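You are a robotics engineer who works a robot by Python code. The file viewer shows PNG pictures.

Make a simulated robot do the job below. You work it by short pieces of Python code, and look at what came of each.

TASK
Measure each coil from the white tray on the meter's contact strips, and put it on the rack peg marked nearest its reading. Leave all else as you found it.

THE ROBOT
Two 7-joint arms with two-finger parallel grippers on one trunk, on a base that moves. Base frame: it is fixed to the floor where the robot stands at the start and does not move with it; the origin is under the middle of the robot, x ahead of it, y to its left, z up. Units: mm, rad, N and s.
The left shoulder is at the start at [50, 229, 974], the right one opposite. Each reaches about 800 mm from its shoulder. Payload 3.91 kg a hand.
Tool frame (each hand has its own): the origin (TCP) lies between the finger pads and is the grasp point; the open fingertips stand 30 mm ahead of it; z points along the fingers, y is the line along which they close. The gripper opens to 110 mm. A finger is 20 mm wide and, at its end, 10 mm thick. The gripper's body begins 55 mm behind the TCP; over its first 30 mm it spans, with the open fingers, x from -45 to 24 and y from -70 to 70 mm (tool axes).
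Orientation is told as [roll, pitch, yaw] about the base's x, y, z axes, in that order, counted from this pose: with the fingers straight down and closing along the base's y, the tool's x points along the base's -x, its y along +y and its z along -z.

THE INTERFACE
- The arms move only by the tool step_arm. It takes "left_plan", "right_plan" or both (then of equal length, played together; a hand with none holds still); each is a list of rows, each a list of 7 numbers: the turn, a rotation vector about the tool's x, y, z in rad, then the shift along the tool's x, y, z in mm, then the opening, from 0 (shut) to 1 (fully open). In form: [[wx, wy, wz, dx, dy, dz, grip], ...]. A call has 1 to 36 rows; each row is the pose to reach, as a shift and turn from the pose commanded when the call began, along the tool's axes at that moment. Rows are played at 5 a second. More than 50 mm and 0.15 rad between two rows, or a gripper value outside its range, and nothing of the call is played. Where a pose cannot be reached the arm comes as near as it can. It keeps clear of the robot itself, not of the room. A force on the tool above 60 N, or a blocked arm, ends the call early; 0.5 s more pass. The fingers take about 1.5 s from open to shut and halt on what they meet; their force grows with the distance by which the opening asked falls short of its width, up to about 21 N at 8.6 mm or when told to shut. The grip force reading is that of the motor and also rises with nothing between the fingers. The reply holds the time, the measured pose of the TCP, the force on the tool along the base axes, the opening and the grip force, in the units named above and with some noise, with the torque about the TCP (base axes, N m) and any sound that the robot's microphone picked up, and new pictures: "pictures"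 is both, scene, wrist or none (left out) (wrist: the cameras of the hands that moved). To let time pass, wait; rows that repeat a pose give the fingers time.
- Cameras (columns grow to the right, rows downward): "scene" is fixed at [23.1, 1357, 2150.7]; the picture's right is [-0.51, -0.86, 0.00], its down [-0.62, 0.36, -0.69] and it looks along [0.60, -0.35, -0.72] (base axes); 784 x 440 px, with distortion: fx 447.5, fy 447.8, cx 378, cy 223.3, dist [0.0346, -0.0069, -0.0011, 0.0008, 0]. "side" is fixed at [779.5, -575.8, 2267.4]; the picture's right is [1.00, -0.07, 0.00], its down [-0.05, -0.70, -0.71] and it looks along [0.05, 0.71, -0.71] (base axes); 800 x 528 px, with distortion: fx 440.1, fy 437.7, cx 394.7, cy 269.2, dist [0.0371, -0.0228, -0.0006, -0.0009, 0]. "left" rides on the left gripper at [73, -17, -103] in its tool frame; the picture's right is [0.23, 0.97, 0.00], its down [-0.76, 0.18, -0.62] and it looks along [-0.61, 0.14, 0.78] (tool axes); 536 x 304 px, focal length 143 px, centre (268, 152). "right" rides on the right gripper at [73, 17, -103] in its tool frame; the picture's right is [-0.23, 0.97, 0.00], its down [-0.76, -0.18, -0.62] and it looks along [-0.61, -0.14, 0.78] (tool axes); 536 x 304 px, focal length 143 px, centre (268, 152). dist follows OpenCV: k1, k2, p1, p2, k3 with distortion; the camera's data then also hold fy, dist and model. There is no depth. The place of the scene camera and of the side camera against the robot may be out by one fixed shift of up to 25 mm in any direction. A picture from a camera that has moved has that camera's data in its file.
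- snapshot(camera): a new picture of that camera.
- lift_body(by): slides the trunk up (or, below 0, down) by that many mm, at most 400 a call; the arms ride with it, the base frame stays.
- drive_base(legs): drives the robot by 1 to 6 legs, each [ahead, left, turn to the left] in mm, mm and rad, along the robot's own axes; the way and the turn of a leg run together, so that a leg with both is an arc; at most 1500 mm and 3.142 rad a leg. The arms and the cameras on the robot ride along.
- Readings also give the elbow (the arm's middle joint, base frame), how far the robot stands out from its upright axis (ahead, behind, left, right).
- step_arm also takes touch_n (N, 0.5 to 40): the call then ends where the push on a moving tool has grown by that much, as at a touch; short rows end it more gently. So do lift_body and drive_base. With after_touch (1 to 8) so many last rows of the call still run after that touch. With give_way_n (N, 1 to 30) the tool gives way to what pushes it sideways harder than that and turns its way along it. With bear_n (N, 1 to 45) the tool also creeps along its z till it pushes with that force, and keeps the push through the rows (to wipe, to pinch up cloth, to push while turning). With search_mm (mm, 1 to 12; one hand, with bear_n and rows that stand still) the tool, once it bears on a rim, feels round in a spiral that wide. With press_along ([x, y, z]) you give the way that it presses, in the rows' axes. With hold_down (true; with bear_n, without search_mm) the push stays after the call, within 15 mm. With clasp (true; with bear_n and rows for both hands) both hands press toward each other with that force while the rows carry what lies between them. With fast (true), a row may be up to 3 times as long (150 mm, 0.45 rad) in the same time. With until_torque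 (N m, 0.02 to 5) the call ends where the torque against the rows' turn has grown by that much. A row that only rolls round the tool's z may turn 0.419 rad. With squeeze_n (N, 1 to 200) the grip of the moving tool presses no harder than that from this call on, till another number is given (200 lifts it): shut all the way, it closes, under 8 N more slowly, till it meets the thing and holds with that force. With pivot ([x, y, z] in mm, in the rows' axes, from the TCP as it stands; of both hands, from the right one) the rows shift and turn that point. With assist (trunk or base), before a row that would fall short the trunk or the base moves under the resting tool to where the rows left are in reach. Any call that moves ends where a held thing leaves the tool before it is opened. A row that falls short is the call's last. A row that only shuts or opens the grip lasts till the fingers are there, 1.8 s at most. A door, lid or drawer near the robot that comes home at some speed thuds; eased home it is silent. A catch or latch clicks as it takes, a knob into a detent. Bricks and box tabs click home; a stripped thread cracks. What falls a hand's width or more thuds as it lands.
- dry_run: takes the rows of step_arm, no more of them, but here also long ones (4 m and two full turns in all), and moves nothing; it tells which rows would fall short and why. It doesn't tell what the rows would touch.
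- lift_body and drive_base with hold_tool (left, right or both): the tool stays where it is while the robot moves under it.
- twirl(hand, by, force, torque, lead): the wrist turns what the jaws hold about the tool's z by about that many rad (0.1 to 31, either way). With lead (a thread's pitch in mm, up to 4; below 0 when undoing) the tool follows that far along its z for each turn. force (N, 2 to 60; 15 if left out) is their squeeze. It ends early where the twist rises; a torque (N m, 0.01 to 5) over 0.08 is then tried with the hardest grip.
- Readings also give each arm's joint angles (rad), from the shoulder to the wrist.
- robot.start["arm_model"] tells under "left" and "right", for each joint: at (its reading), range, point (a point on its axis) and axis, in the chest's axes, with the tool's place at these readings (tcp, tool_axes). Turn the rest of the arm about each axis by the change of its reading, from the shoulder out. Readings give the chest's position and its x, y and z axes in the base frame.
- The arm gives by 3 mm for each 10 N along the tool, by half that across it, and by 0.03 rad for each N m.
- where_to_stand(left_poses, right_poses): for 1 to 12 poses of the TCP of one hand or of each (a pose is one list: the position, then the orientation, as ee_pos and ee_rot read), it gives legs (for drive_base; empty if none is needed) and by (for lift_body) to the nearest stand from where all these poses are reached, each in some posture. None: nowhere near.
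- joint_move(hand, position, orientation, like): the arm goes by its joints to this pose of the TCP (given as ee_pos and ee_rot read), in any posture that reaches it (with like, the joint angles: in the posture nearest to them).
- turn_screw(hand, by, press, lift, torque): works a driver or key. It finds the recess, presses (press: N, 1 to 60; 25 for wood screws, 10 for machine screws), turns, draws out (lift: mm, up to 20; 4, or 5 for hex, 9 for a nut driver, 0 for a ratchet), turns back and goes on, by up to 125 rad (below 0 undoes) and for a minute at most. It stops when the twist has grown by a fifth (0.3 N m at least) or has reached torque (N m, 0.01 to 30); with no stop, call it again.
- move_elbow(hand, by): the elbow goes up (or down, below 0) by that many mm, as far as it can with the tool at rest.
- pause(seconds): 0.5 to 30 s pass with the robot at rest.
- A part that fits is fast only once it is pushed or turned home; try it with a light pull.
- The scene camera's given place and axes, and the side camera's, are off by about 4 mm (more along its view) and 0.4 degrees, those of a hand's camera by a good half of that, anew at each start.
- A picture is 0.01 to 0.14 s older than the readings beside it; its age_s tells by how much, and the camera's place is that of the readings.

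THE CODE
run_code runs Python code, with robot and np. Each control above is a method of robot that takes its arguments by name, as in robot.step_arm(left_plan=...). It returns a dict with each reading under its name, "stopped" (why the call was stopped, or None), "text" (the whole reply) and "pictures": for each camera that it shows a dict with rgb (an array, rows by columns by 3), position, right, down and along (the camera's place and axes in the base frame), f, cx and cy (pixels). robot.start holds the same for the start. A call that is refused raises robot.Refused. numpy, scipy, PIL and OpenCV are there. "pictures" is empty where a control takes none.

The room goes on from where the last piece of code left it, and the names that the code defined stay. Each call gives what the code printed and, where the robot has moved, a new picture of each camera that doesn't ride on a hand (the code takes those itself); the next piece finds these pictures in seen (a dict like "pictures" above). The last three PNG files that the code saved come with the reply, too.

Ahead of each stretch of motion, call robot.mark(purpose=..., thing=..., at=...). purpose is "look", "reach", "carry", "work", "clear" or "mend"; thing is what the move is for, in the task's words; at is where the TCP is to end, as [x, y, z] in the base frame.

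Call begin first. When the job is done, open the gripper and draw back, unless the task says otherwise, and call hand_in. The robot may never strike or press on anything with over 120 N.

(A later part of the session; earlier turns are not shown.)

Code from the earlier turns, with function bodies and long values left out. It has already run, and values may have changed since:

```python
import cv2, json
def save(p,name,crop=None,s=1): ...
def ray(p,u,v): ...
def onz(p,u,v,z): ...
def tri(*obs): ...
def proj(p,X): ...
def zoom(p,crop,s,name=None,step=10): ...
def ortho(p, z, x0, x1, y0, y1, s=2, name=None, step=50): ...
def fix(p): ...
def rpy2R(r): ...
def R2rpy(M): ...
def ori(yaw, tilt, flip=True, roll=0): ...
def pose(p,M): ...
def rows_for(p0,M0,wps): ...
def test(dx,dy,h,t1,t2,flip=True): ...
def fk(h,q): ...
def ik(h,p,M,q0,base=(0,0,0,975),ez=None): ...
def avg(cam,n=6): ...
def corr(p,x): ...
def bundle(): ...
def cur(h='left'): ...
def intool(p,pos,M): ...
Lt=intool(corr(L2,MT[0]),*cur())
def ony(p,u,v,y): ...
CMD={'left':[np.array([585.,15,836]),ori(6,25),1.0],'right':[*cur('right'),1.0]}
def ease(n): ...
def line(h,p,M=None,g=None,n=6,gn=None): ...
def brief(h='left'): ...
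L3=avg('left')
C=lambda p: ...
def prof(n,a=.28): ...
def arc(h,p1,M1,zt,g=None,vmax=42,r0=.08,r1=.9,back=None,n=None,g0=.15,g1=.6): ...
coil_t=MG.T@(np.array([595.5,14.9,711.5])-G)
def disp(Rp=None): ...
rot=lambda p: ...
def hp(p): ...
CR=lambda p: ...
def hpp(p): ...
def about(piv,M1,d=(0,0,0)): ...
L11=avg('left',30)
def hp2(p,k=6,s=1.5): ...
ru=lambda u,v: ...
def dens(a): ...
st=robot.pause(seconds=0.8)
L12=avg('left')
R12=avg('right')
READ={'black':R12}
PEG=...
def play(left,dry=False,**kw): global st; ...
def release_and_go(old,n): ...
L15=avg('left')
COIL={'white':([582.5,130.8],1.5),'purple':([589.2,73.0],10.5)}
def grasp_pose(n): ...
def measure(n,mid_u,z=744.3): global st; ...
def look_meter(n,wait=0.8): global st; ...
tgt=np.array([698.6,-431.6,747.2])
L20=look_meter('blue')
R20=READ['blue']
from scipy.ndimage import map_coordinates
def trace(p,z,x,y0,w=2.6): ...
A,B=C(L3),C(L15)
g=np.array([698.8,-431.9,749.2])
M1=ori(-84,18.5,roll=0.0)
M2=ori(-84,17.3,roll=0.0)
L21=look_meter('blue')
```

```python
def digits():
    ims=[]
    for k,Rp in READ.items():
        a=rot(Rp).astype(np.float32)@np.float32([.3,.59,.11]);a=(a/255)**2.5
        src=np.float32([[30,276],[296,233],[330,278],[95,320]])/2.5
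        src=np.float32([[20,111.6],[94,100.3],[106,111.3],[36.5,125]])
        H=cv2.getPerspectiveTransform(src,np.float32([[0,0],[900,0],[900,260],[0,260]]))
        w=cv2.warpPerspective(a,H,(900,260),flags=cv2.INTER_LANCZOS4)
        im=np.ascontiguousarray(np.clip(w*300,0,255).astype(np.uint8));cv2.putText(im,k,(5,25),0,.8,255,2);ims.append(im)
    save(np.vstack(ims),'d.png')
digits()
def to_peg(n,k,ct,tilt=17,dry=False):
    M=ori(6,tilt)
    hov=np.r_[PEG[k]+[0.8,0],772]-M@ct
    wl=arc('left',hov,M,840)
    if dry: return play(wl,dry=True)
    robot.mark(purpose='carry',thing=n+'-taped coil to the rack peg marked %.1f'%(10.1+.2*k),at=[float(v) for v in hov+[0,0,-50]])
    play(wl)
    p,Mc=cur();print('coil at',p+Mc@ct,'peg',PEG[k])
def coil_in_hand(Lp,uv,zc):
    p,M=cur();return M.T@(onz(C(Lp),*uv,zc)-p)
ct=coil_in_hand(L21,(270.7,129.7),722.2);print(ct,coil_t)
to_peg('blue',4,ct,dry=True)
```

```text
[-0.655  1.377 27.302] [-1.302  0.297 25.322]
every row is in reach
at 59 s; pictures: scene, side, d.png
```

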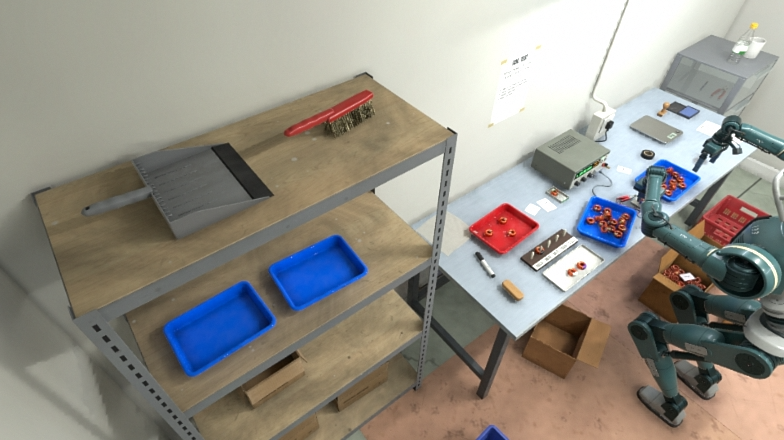

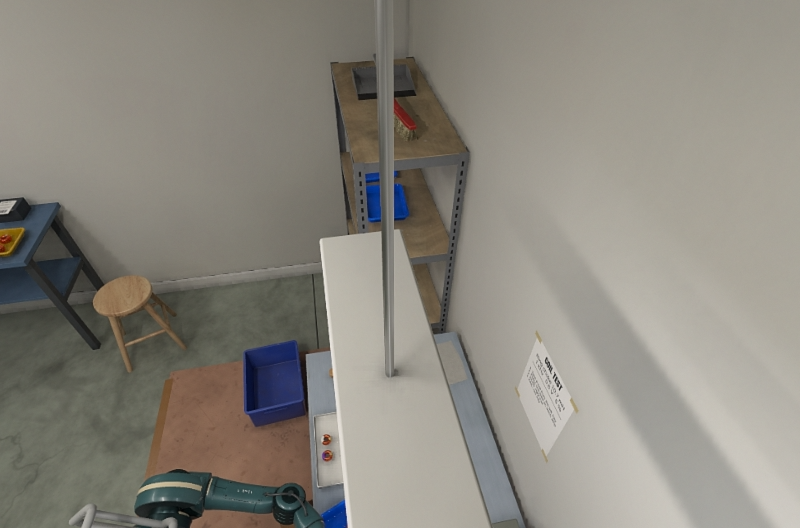

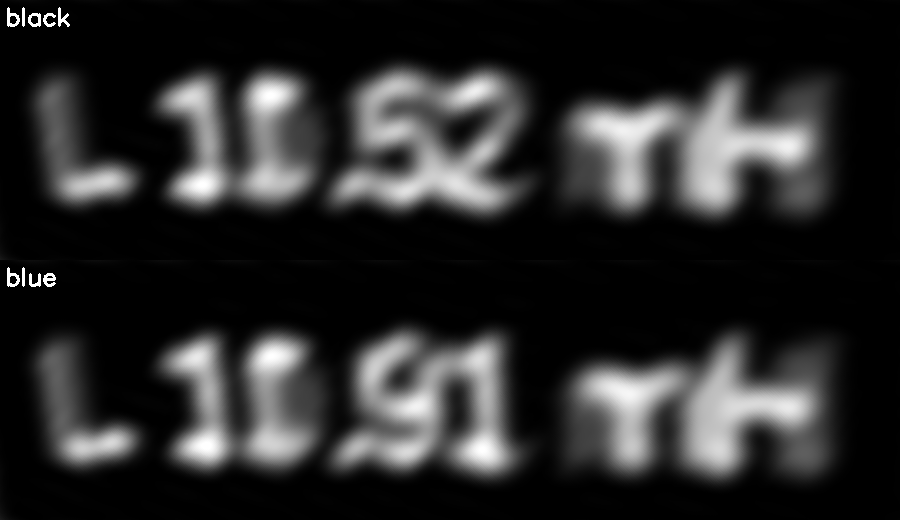

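```python
ct=np.array([-0.7,0.3,27.3])
def thread(k,ct,zc=722.5):
    p,Mc=cur();e=PEG[k]-(p+Mc@ct)[:2];print('err',e)
    p0,M,_=CMD['left'];tgt=np.r_[p0[:2]+e,zc-(M@ct)[2]]
    u=prof(10,.15)
    play([(np.r_[p0[:2]+e*min(1,s/.15),p0[2]+(tgt-p0)[2]*s],M,0.) for s in u],touch_n=5);print('aim',tgt)
to_peg('blue',4,ct)
L22=avg('left',3)
thread(4,ct)
L23=avg('left');save(L23,'a.png',s=2.5);save(np.vstack([zoom(p,(160,70,380,175),5) for p in (L22,L23)]),'b.png')
```

```text
t 63.1 pos [732.5, 68.8, 798.4] rot [0.004, 0.298, -3.04] F [-0.3, -0.1, -0.9] T [-0.02, -0.01, -0.02] gap 35.6 gf 21.2 stop None {"left joints allow a turn about the tool's z of": [3.491, -2.618], 'stops so far': 1}
coil at [739.85   69.138 772.099] peg [738.5  67.2]
err [-1.35  -1.938]
t 66.2 pos [731.2, 65.8, 750.9] rot [0.004, 0.298, -3.04] F [-0.2, 0.8, -0.3] T [0.0, 0.0, 0.01] gap 35.6 gf 21.8 stop stopped in row 10 (left hand): the force on the tool changed by as much as was asked; the commanded pose now lies on the row's line, as far along as the tool got {"left joints allow a turn about the tool's z of": [3.491, -2.618], 'stops so far': 1, 'stopped in row 10 (left hand)': "the force on the tool changed by as much as was asked; the commanded pose now lies on the row's line, as far along as the tool got"}
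aim [730.647  64.796 748.812]
at 66 s; pictures: scene, side, a.png, b.png
```

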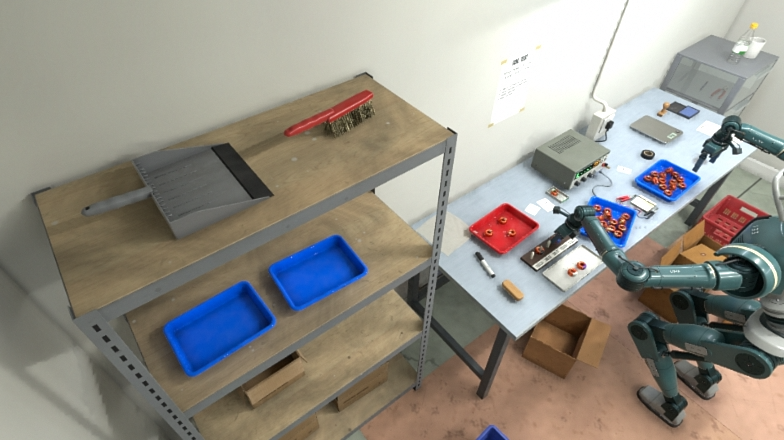

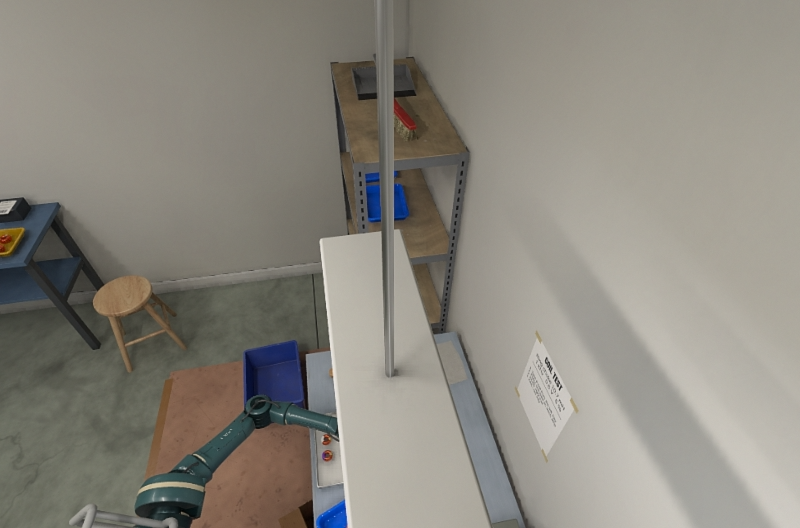

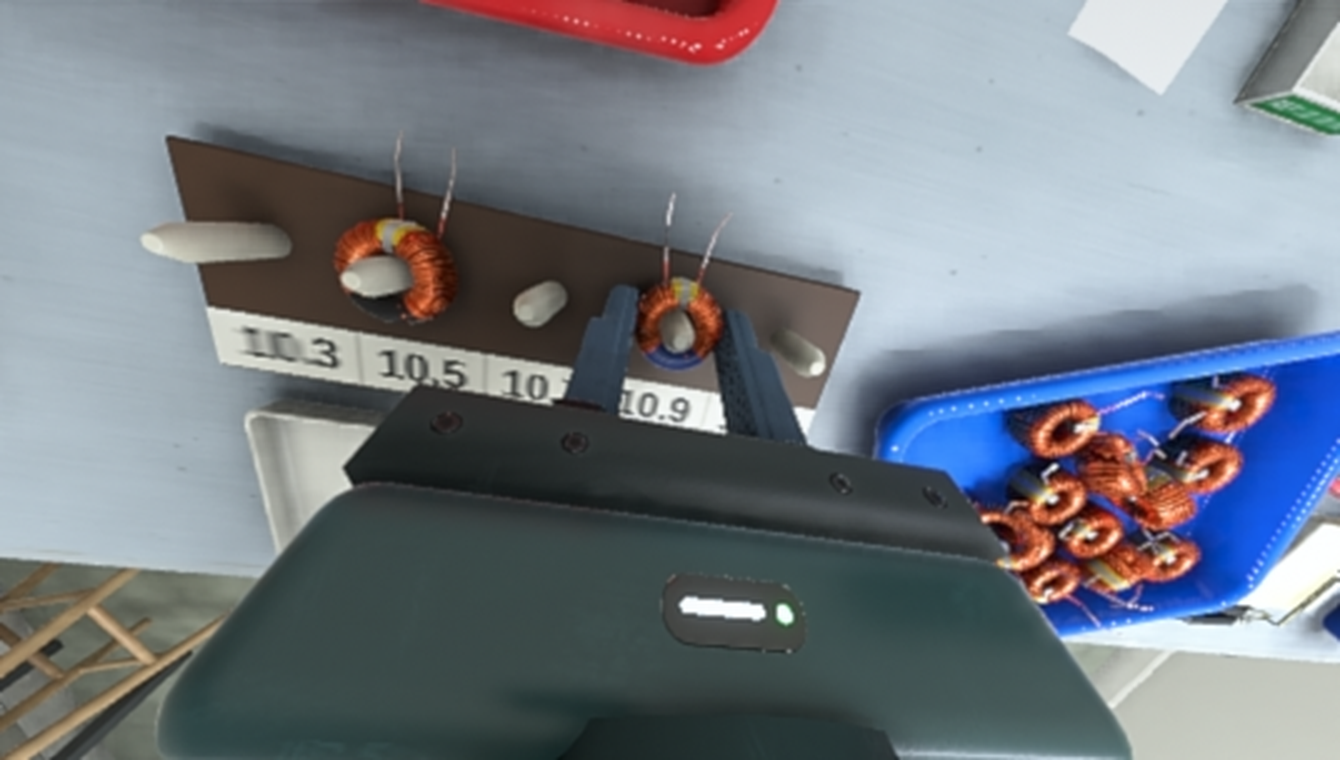

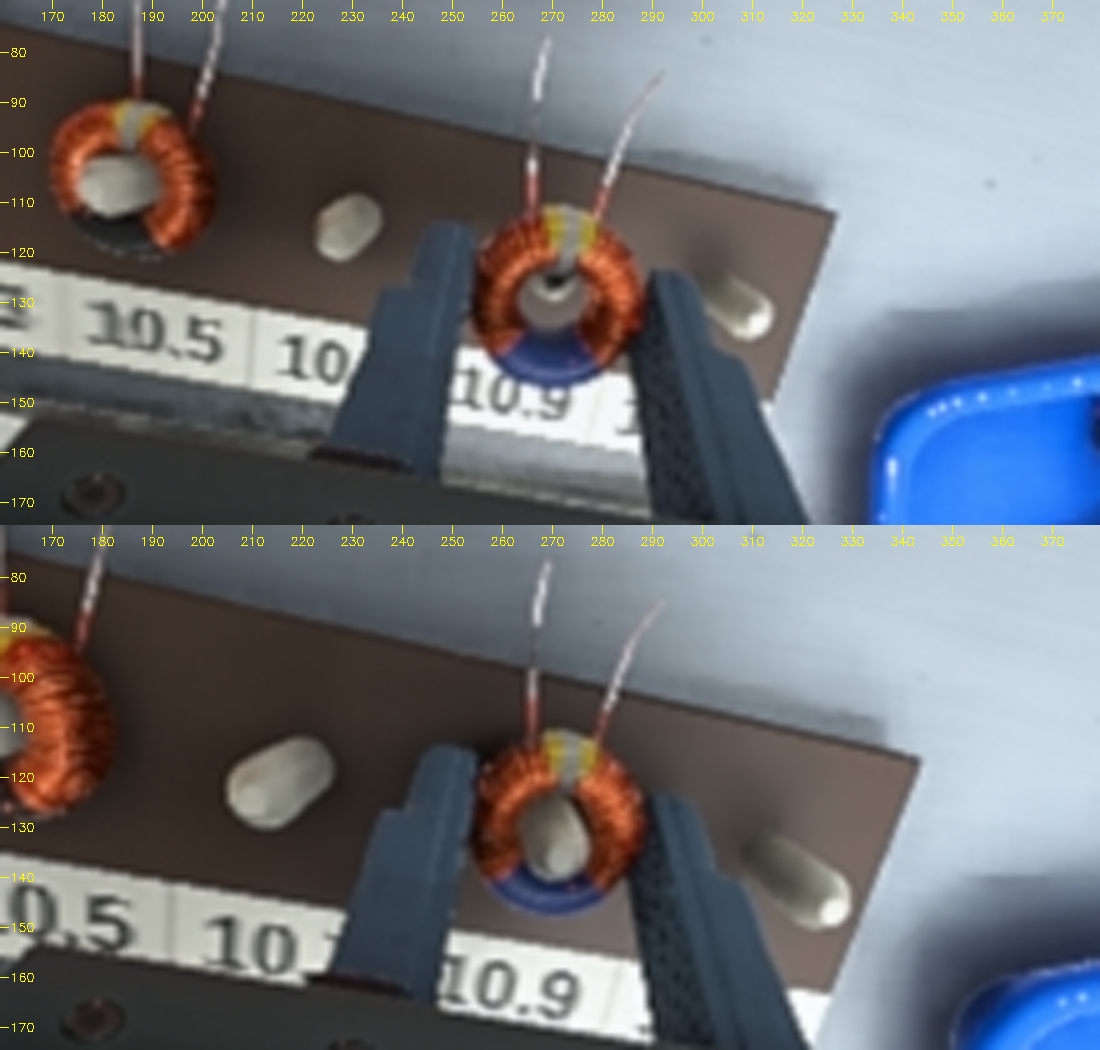

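```python
def grasp_pose(n):
    c,yw=COIL[n];M=ori(yw,20);return np.r_[c,711.6]-M@ct,M
release_and_go('blue','purple')
L24=avg('left');save(L24,'a.png',s=2.5);save(np.hstack([zoom(L20,(230,70,310,160),8),zoom(L24,(230,70,310,160),8)]),'b.png')
```

```text
t 66.7 pos [731.8, 64.9, 749.1] rot [0.004, 0.296, -3.031] F [-0.4, 0.7, 0.2] T [-0.01, -0.01, -0.02] gap 44.6 gf 0.2 stop None {'left_mean force': [-0.21, -0.14, 0.15], 'right_mean force': [-0.18, 0.13, -0.2], "left joints allow a turn about the tool's z of": [3.491, -2.618], 'stops so far': 1}
t 69.3 pos [581.4, 73.2, 737.0] rot [0.002, 0.347, -2.959] F [0.0, 0.6, -0.5] T [0.03, -0.01, 0.02] gap 44.6 gf 0.0 stop None {"left joints allow a turn about the tool's z of": [3.84, -2.094], 'stops so far': 1}
aim [580.611  71.713 737.493]
at 69 s; pictures: scene, side, a.png, b.png
```

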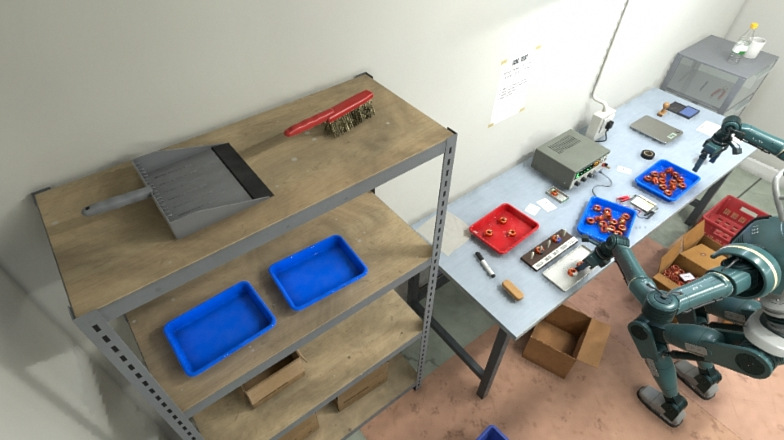

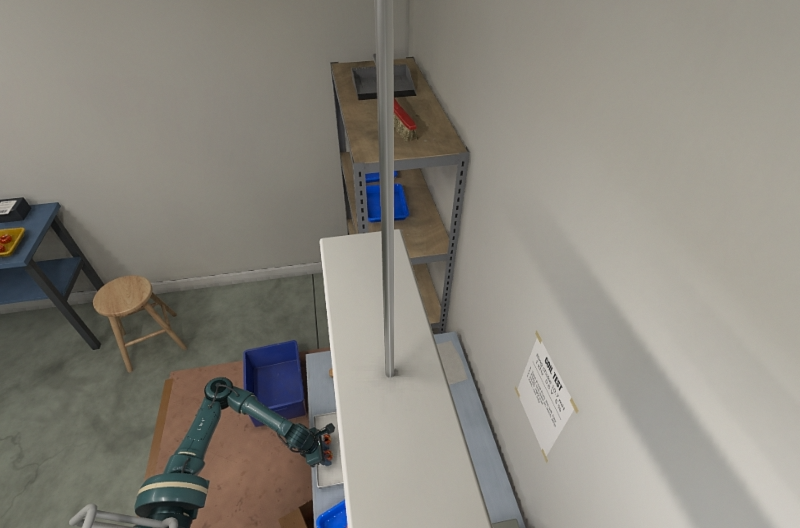

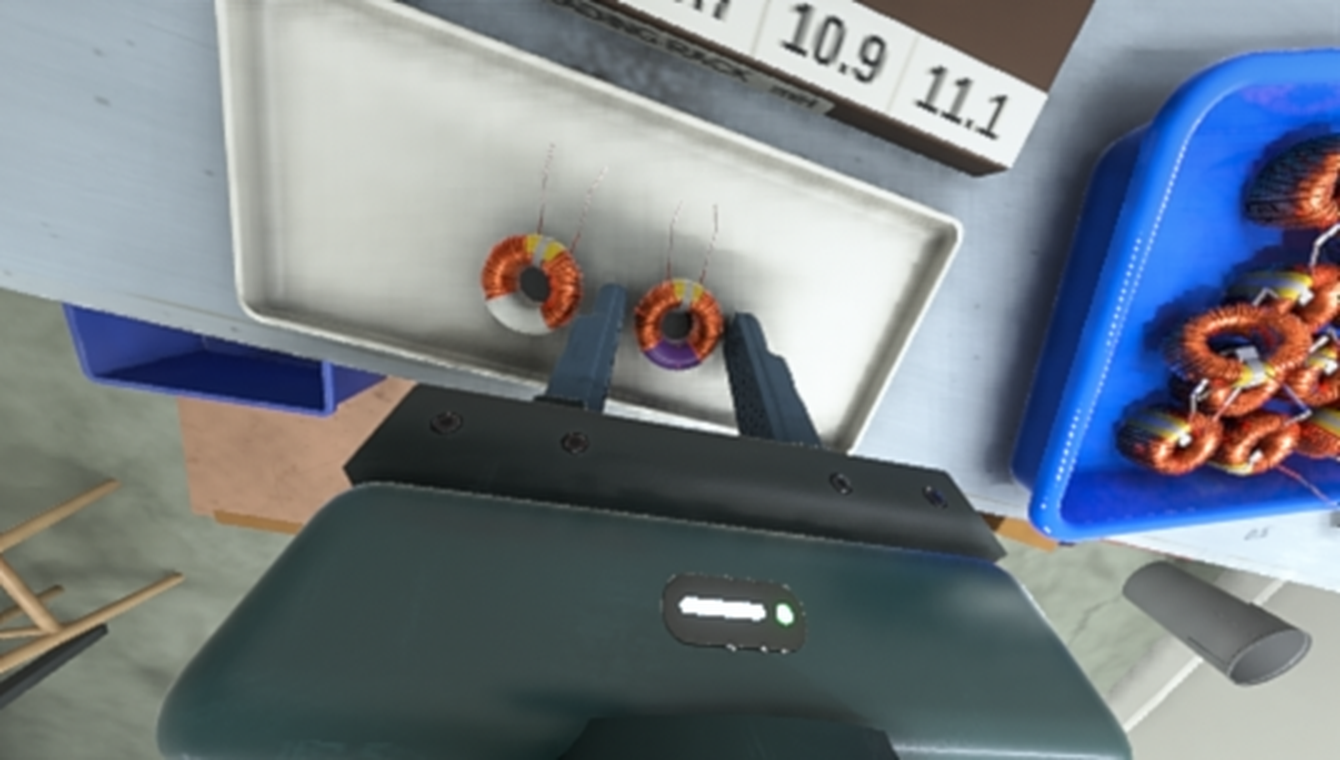

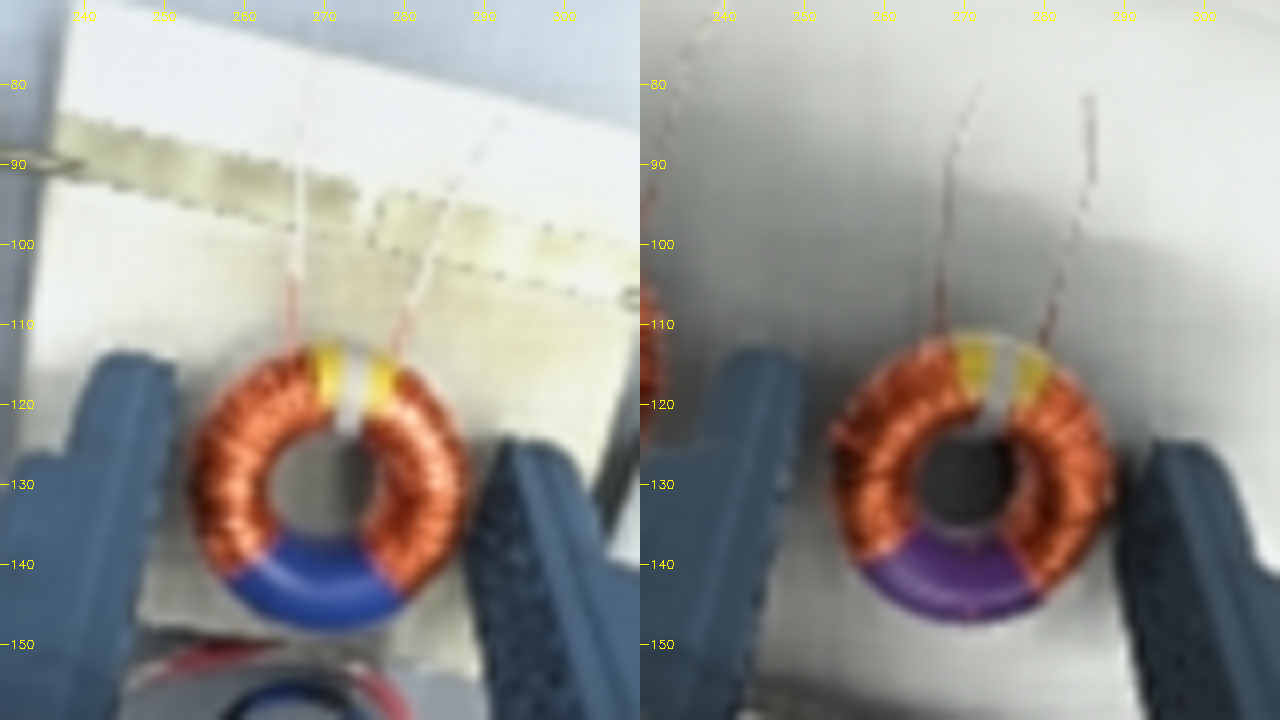

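```python
MS=ori(-84,18.7,roll=-0.05)
def measure(n,mid_u,z=742.0):
    robot.mark(purpose='reach',thing=n+'-taped coil in the white tray',at=[float(v) for v in CMD['left'][0]])
    play([(CMD['left'][0],CMD['left'][1],0.)])
    assert 33<st['left_finger_gap']<38
    sh=(280.3-mid_u)*1.06
    tgt=np.array([704.0-0.9945*sh,-431.7-0.1045*sh,z])
    wl=arc('left',tgt+[0,0,14],MS,828,r0=.1,r1=.85)+[(tgt+[0,0,d],MS,0.) for d in (9,5,2,0)]
    robot.mark(purpose='carry',thing=n+"-taped coil to the meter's contact strips",at=[float(v) for v in tgt+[0,0,6]])
    play(wl)
    robot.mark(purpose='work',thing=n+"-taped coil on the meter's contact strips",at=[float(v) for v in tgt+[0,0,6]])
    Lp=look_meter(n);digits();return Lp
L25=measure('purple',275.8)
```

```text
t 69.8 pos [581.5, 73.2, 737.0] rot [0.002, 0.347, -2.959] F [0.1, -0.8, 0.4] T [0.01, 0.01, -0.02] gap 35.8 gf 20.8 stop None {'left_mean force': [-0.14, -0.33, 0.12], 'right_mean force': [0.02, -0.12, 0.02], "left joints allow a turn about the tool's z of": [3.84, -2.094], 'stops so far': 1}
t 75.1 pos [700.5, -432.5, 747.4] rot [-0.006, 0.331, 1.674] F [-1.6, 0.9, 9.5] T [-0.09, 0.08, 0.0] gap 35.8 gf 20.6 stop None {"left joints allow a turn about the tool's z of": [2.443, -3.491], 'stops so far': 1}
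t 75.9 pos [700.7, -432.5, 747.4] rot [0.0, 0.331, 1.676] F [-0.5, 2.5, 8.5] T [-0.05, 0.02, 0.0] gap 35.8 gf 20.7 stop None {'left_mean force': [-1.01, 1.83, 8.9], 'right_mean force': [0.2, 0.12, 0.11], 'stops so far': 1}
at 76 s; pictures: scene, side, b.png, c.png, d.png
```

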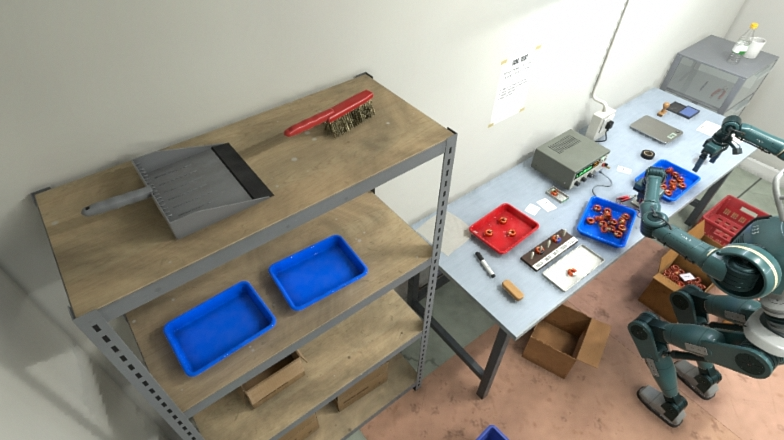

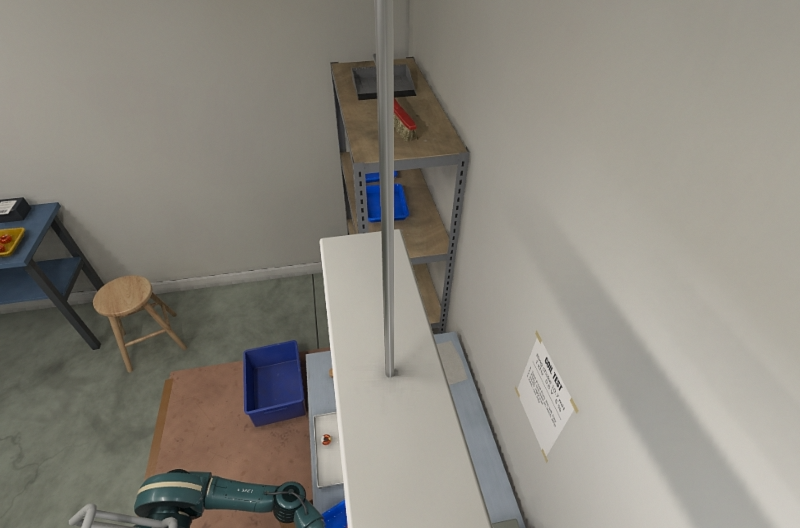

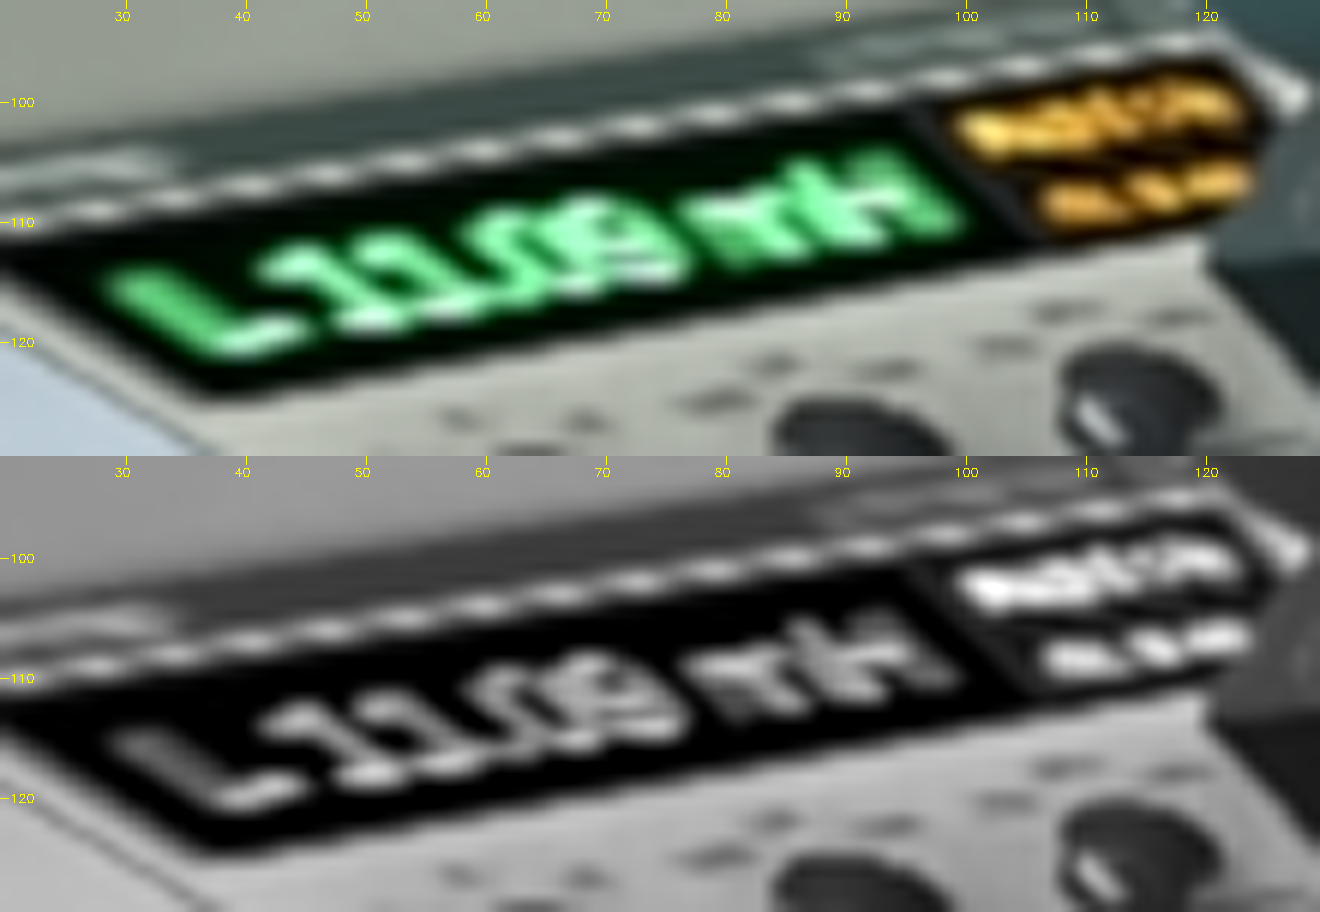

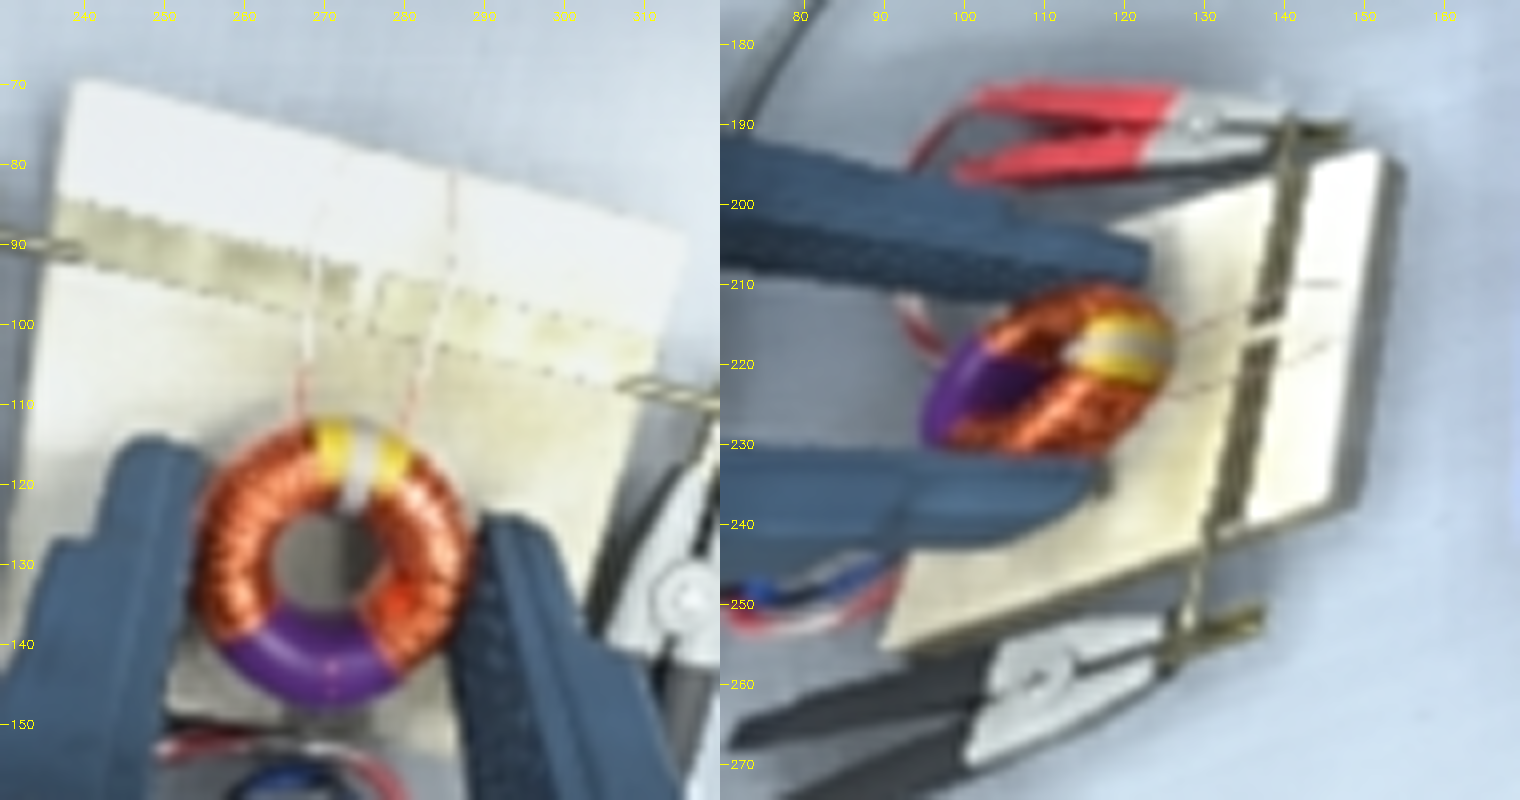

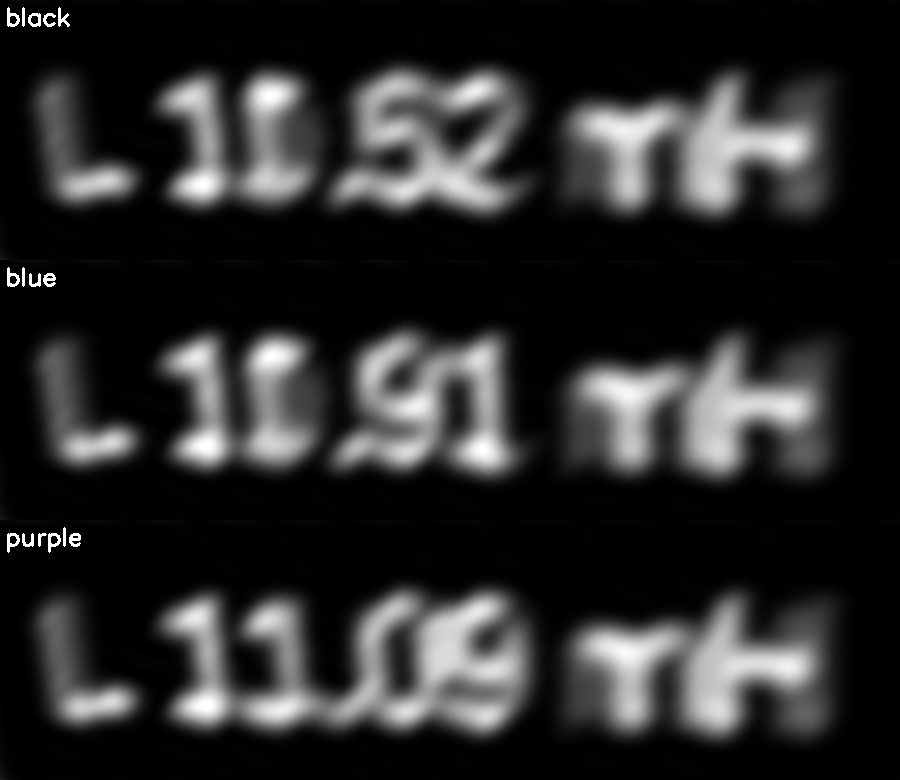

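```python
def onx(p,u,v,x):
    o,d=ray(p,u,v); return (o+d*(x-o[0])/d[0]).round(1)
print([onx(Lt,*uv,8.5) for uv in [(216.3,107.5),(206,106.5),(197,117),(188,117.5),(180,127),(159,147)]])
ctp=np.array([-0.8,0.4,26.4])
to_peg('purple',5,ctp,tilt=18)
L26=avg('left');save(L26,'a.png',s=2.5);ortho(C(L26),724,690,800,-30,130,8,'b.png',10);
```

```text
[array([  8.5, -54.1,  28.5]), array([  8.5, -62.7,  25.8]), array([  8.5, -62.3,   3.4]), array([  8.5, -67.7,  -0.2]), array([  8.5, -66.8, -15. ]), array([  8.5, -67.2, -38.7])]
t 79.9 pos [737.6, 14.6, 797.4] rot [0.004, 0.316, -3.034] F [0.4, -0.3, -0.2] T [0.04, 0.05, 0.0] gap 35.8 gf 21.2 stop None {"left joints allow a turn about the tool's z of": [3.665, -2.443], 'stops so far': 1}
coil at [745.055  14.897 772.06 ] peg [744.2  15.2]
at 80 s; pictures: scene, side, a.png, b.png
```

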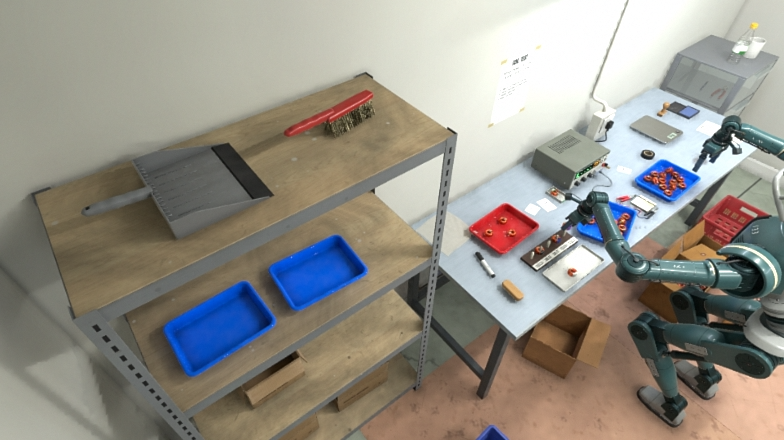

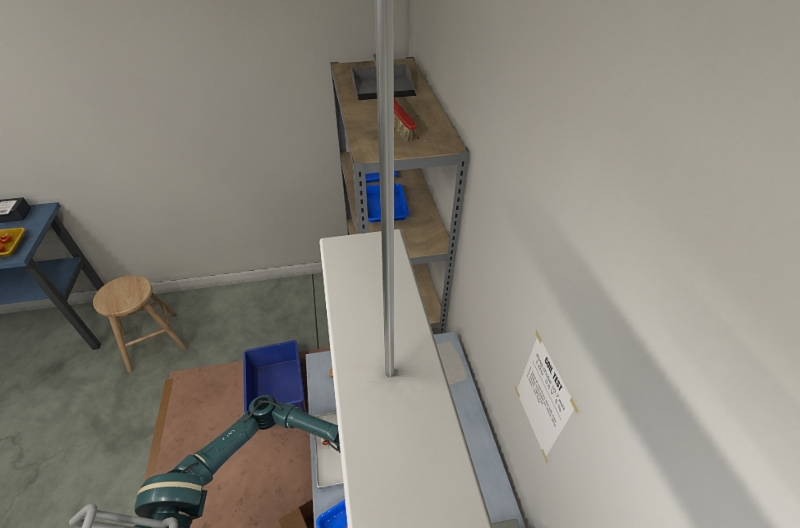

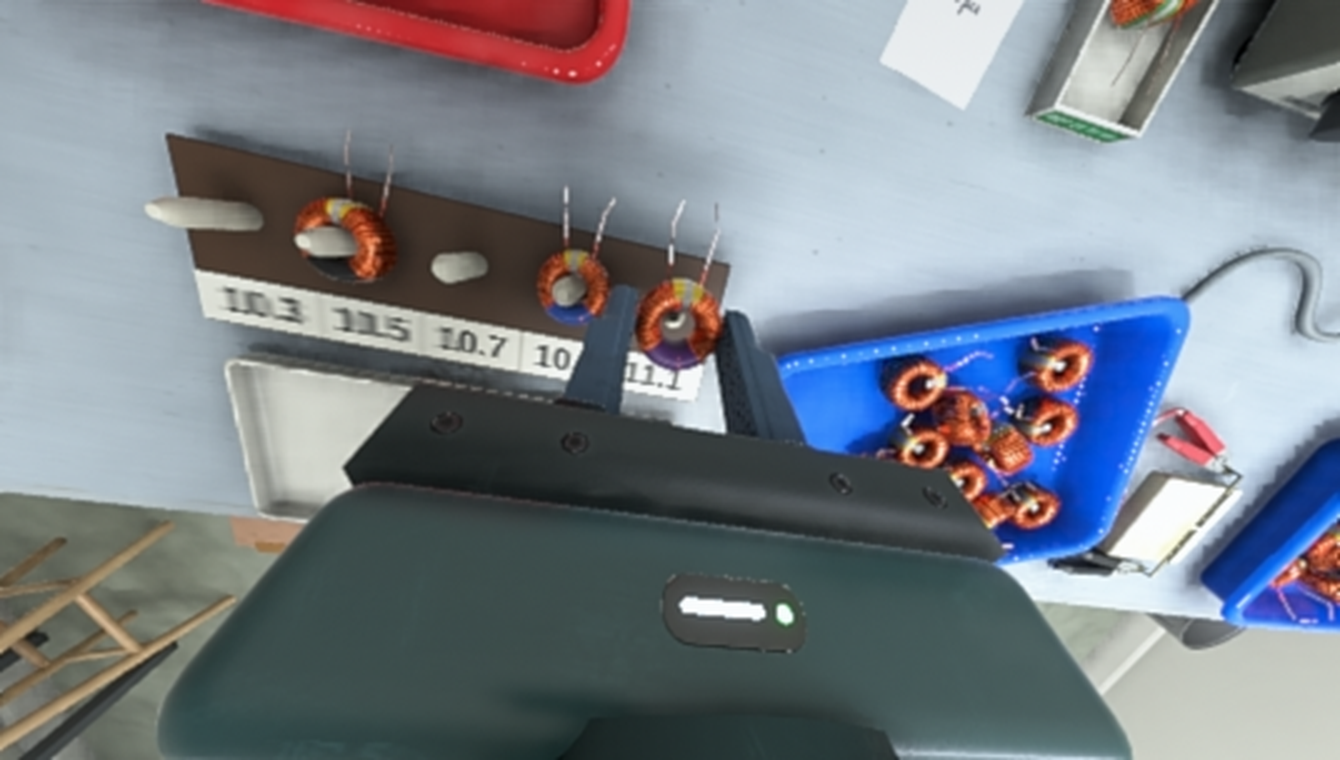

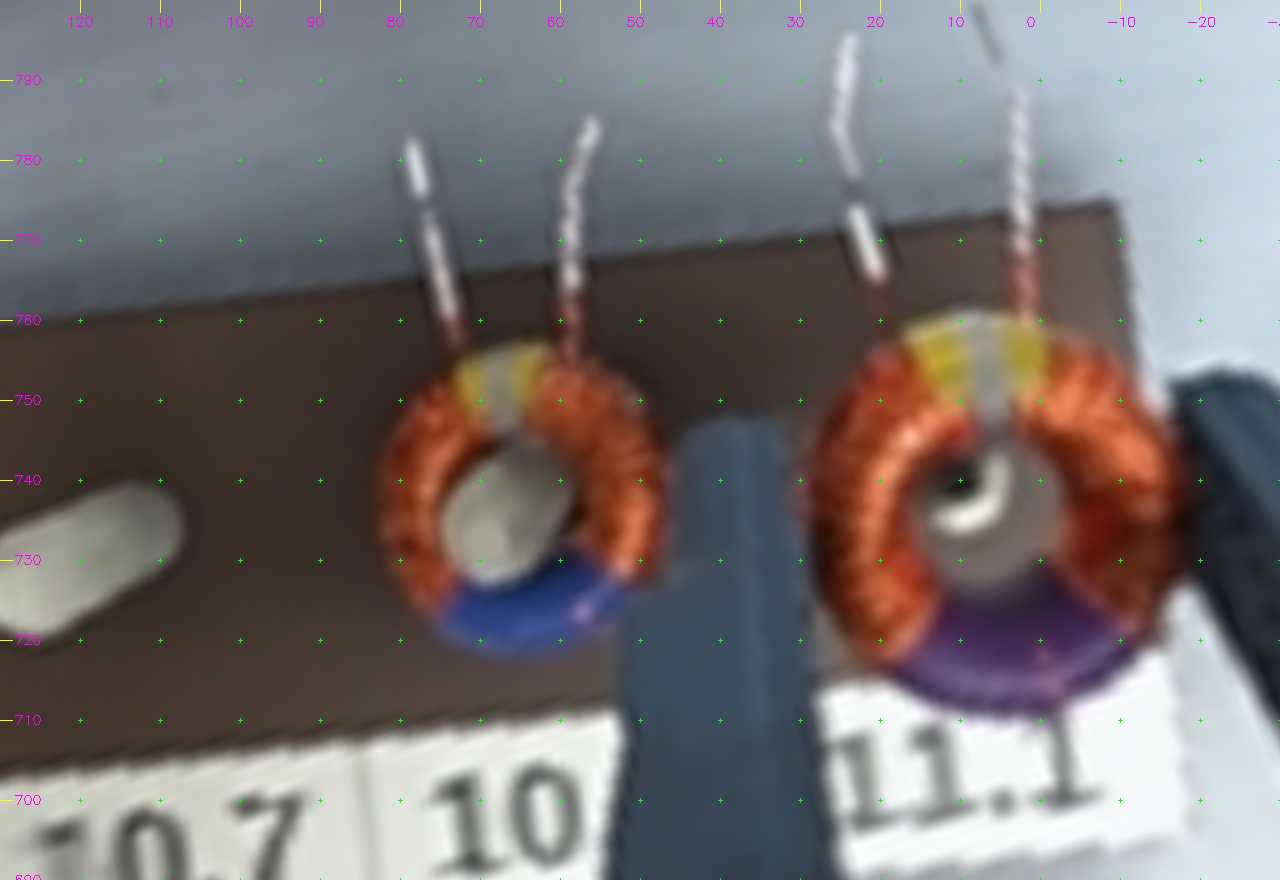

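```python
def thread(e,ct,zc=723.6):
    e=np.array(e,float)
    p0,M,_=CMD['left'];tgt=np.r_[p0[:2]+e,zc-(M@ct)[2]]
    play([(np.r_[p0[:2]+e*min(1,s/.15),p0[2]+(tgt-p0)[2]*s],M,0.) for s in prof(10,.15)],touch_n=5);print('aim',tgt)
    return st['left_ee_pos'][2]-tgt[2]<3.5
def release(old):
    robot.mark(purpose='clear',thing=old+'-taped coil on its rack peg',at=[float(v) for v in CMD['left'][0]])
    play([(CMD['left'][0],CMD['left'][1],40.5/110)])
ok=thread([0.2,0.2],ctp)
L27=avg('left',3);zoom(L27,(160,70,380,175),5,'c.png')
if ok:
    release('purple')
    COIL['white']=([582.2,130.2],1.5)
    g,M=grasp_pose('white')
    robot.mark(purpose='reach',thing='white-taped coil in the white tray',at=[float(v) for v in g])
    play(arc('left',g,M,814,g=45/110,vmax=34,r0=.2,r1=.75,g0=.3,g1=.4));print('aim',g)
    L28=avg('left');save(L28,'a.png',s=2.5);save(np.hstack([zoom(L24,(230,70,310,160),8),zoom(L28,(230,70,310,160),8)]),'b.png')
```

```text
t 82.5 pos [736.8, 15.0, 749.2] rot [0.004, 0.316, -3.034] F [0.3, 0.3, -0.4] T [0.02, -0.02, 0.03] gap 35.8 gf 21.0 stop None {"left joints allow a turn about the tool's z of": [3.665, -2.443], 'stops so far': 1}
aim [737.802  15.025 748.955]
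t 83.1 pos [736.8, 14.9, 749.1] rot [0.004, 0.316, -3.034] F [0.5, -0.9, -0.1] T [-0.02, -0.03, -0.01] gap 40.5 gf 0.0 stop None {'left_mean force': [-0.05, -0.19, -0.14], 'right_mean force': [0.09, -0.05, -0.08], "left joints allow a turn about the tool's z of": [3.665, -2.443], 'stops so far': 1}
t 85.9 pos [574.1, 132.0, 738.0] rot [0.001, 0.348, -3.113] F [-1.0, 1.1, 0.1] T [-0.01, -0.01, 0.01] gap 44.4 gf 0.0 stop None {"left joints allow a turn about the tool's z of": [3.316, -2.443], 'stops so far': 1}
aim [573.516 130.273 737.493]
at 86 s; pictures: scene, side, c.png, a.png, b.png
```

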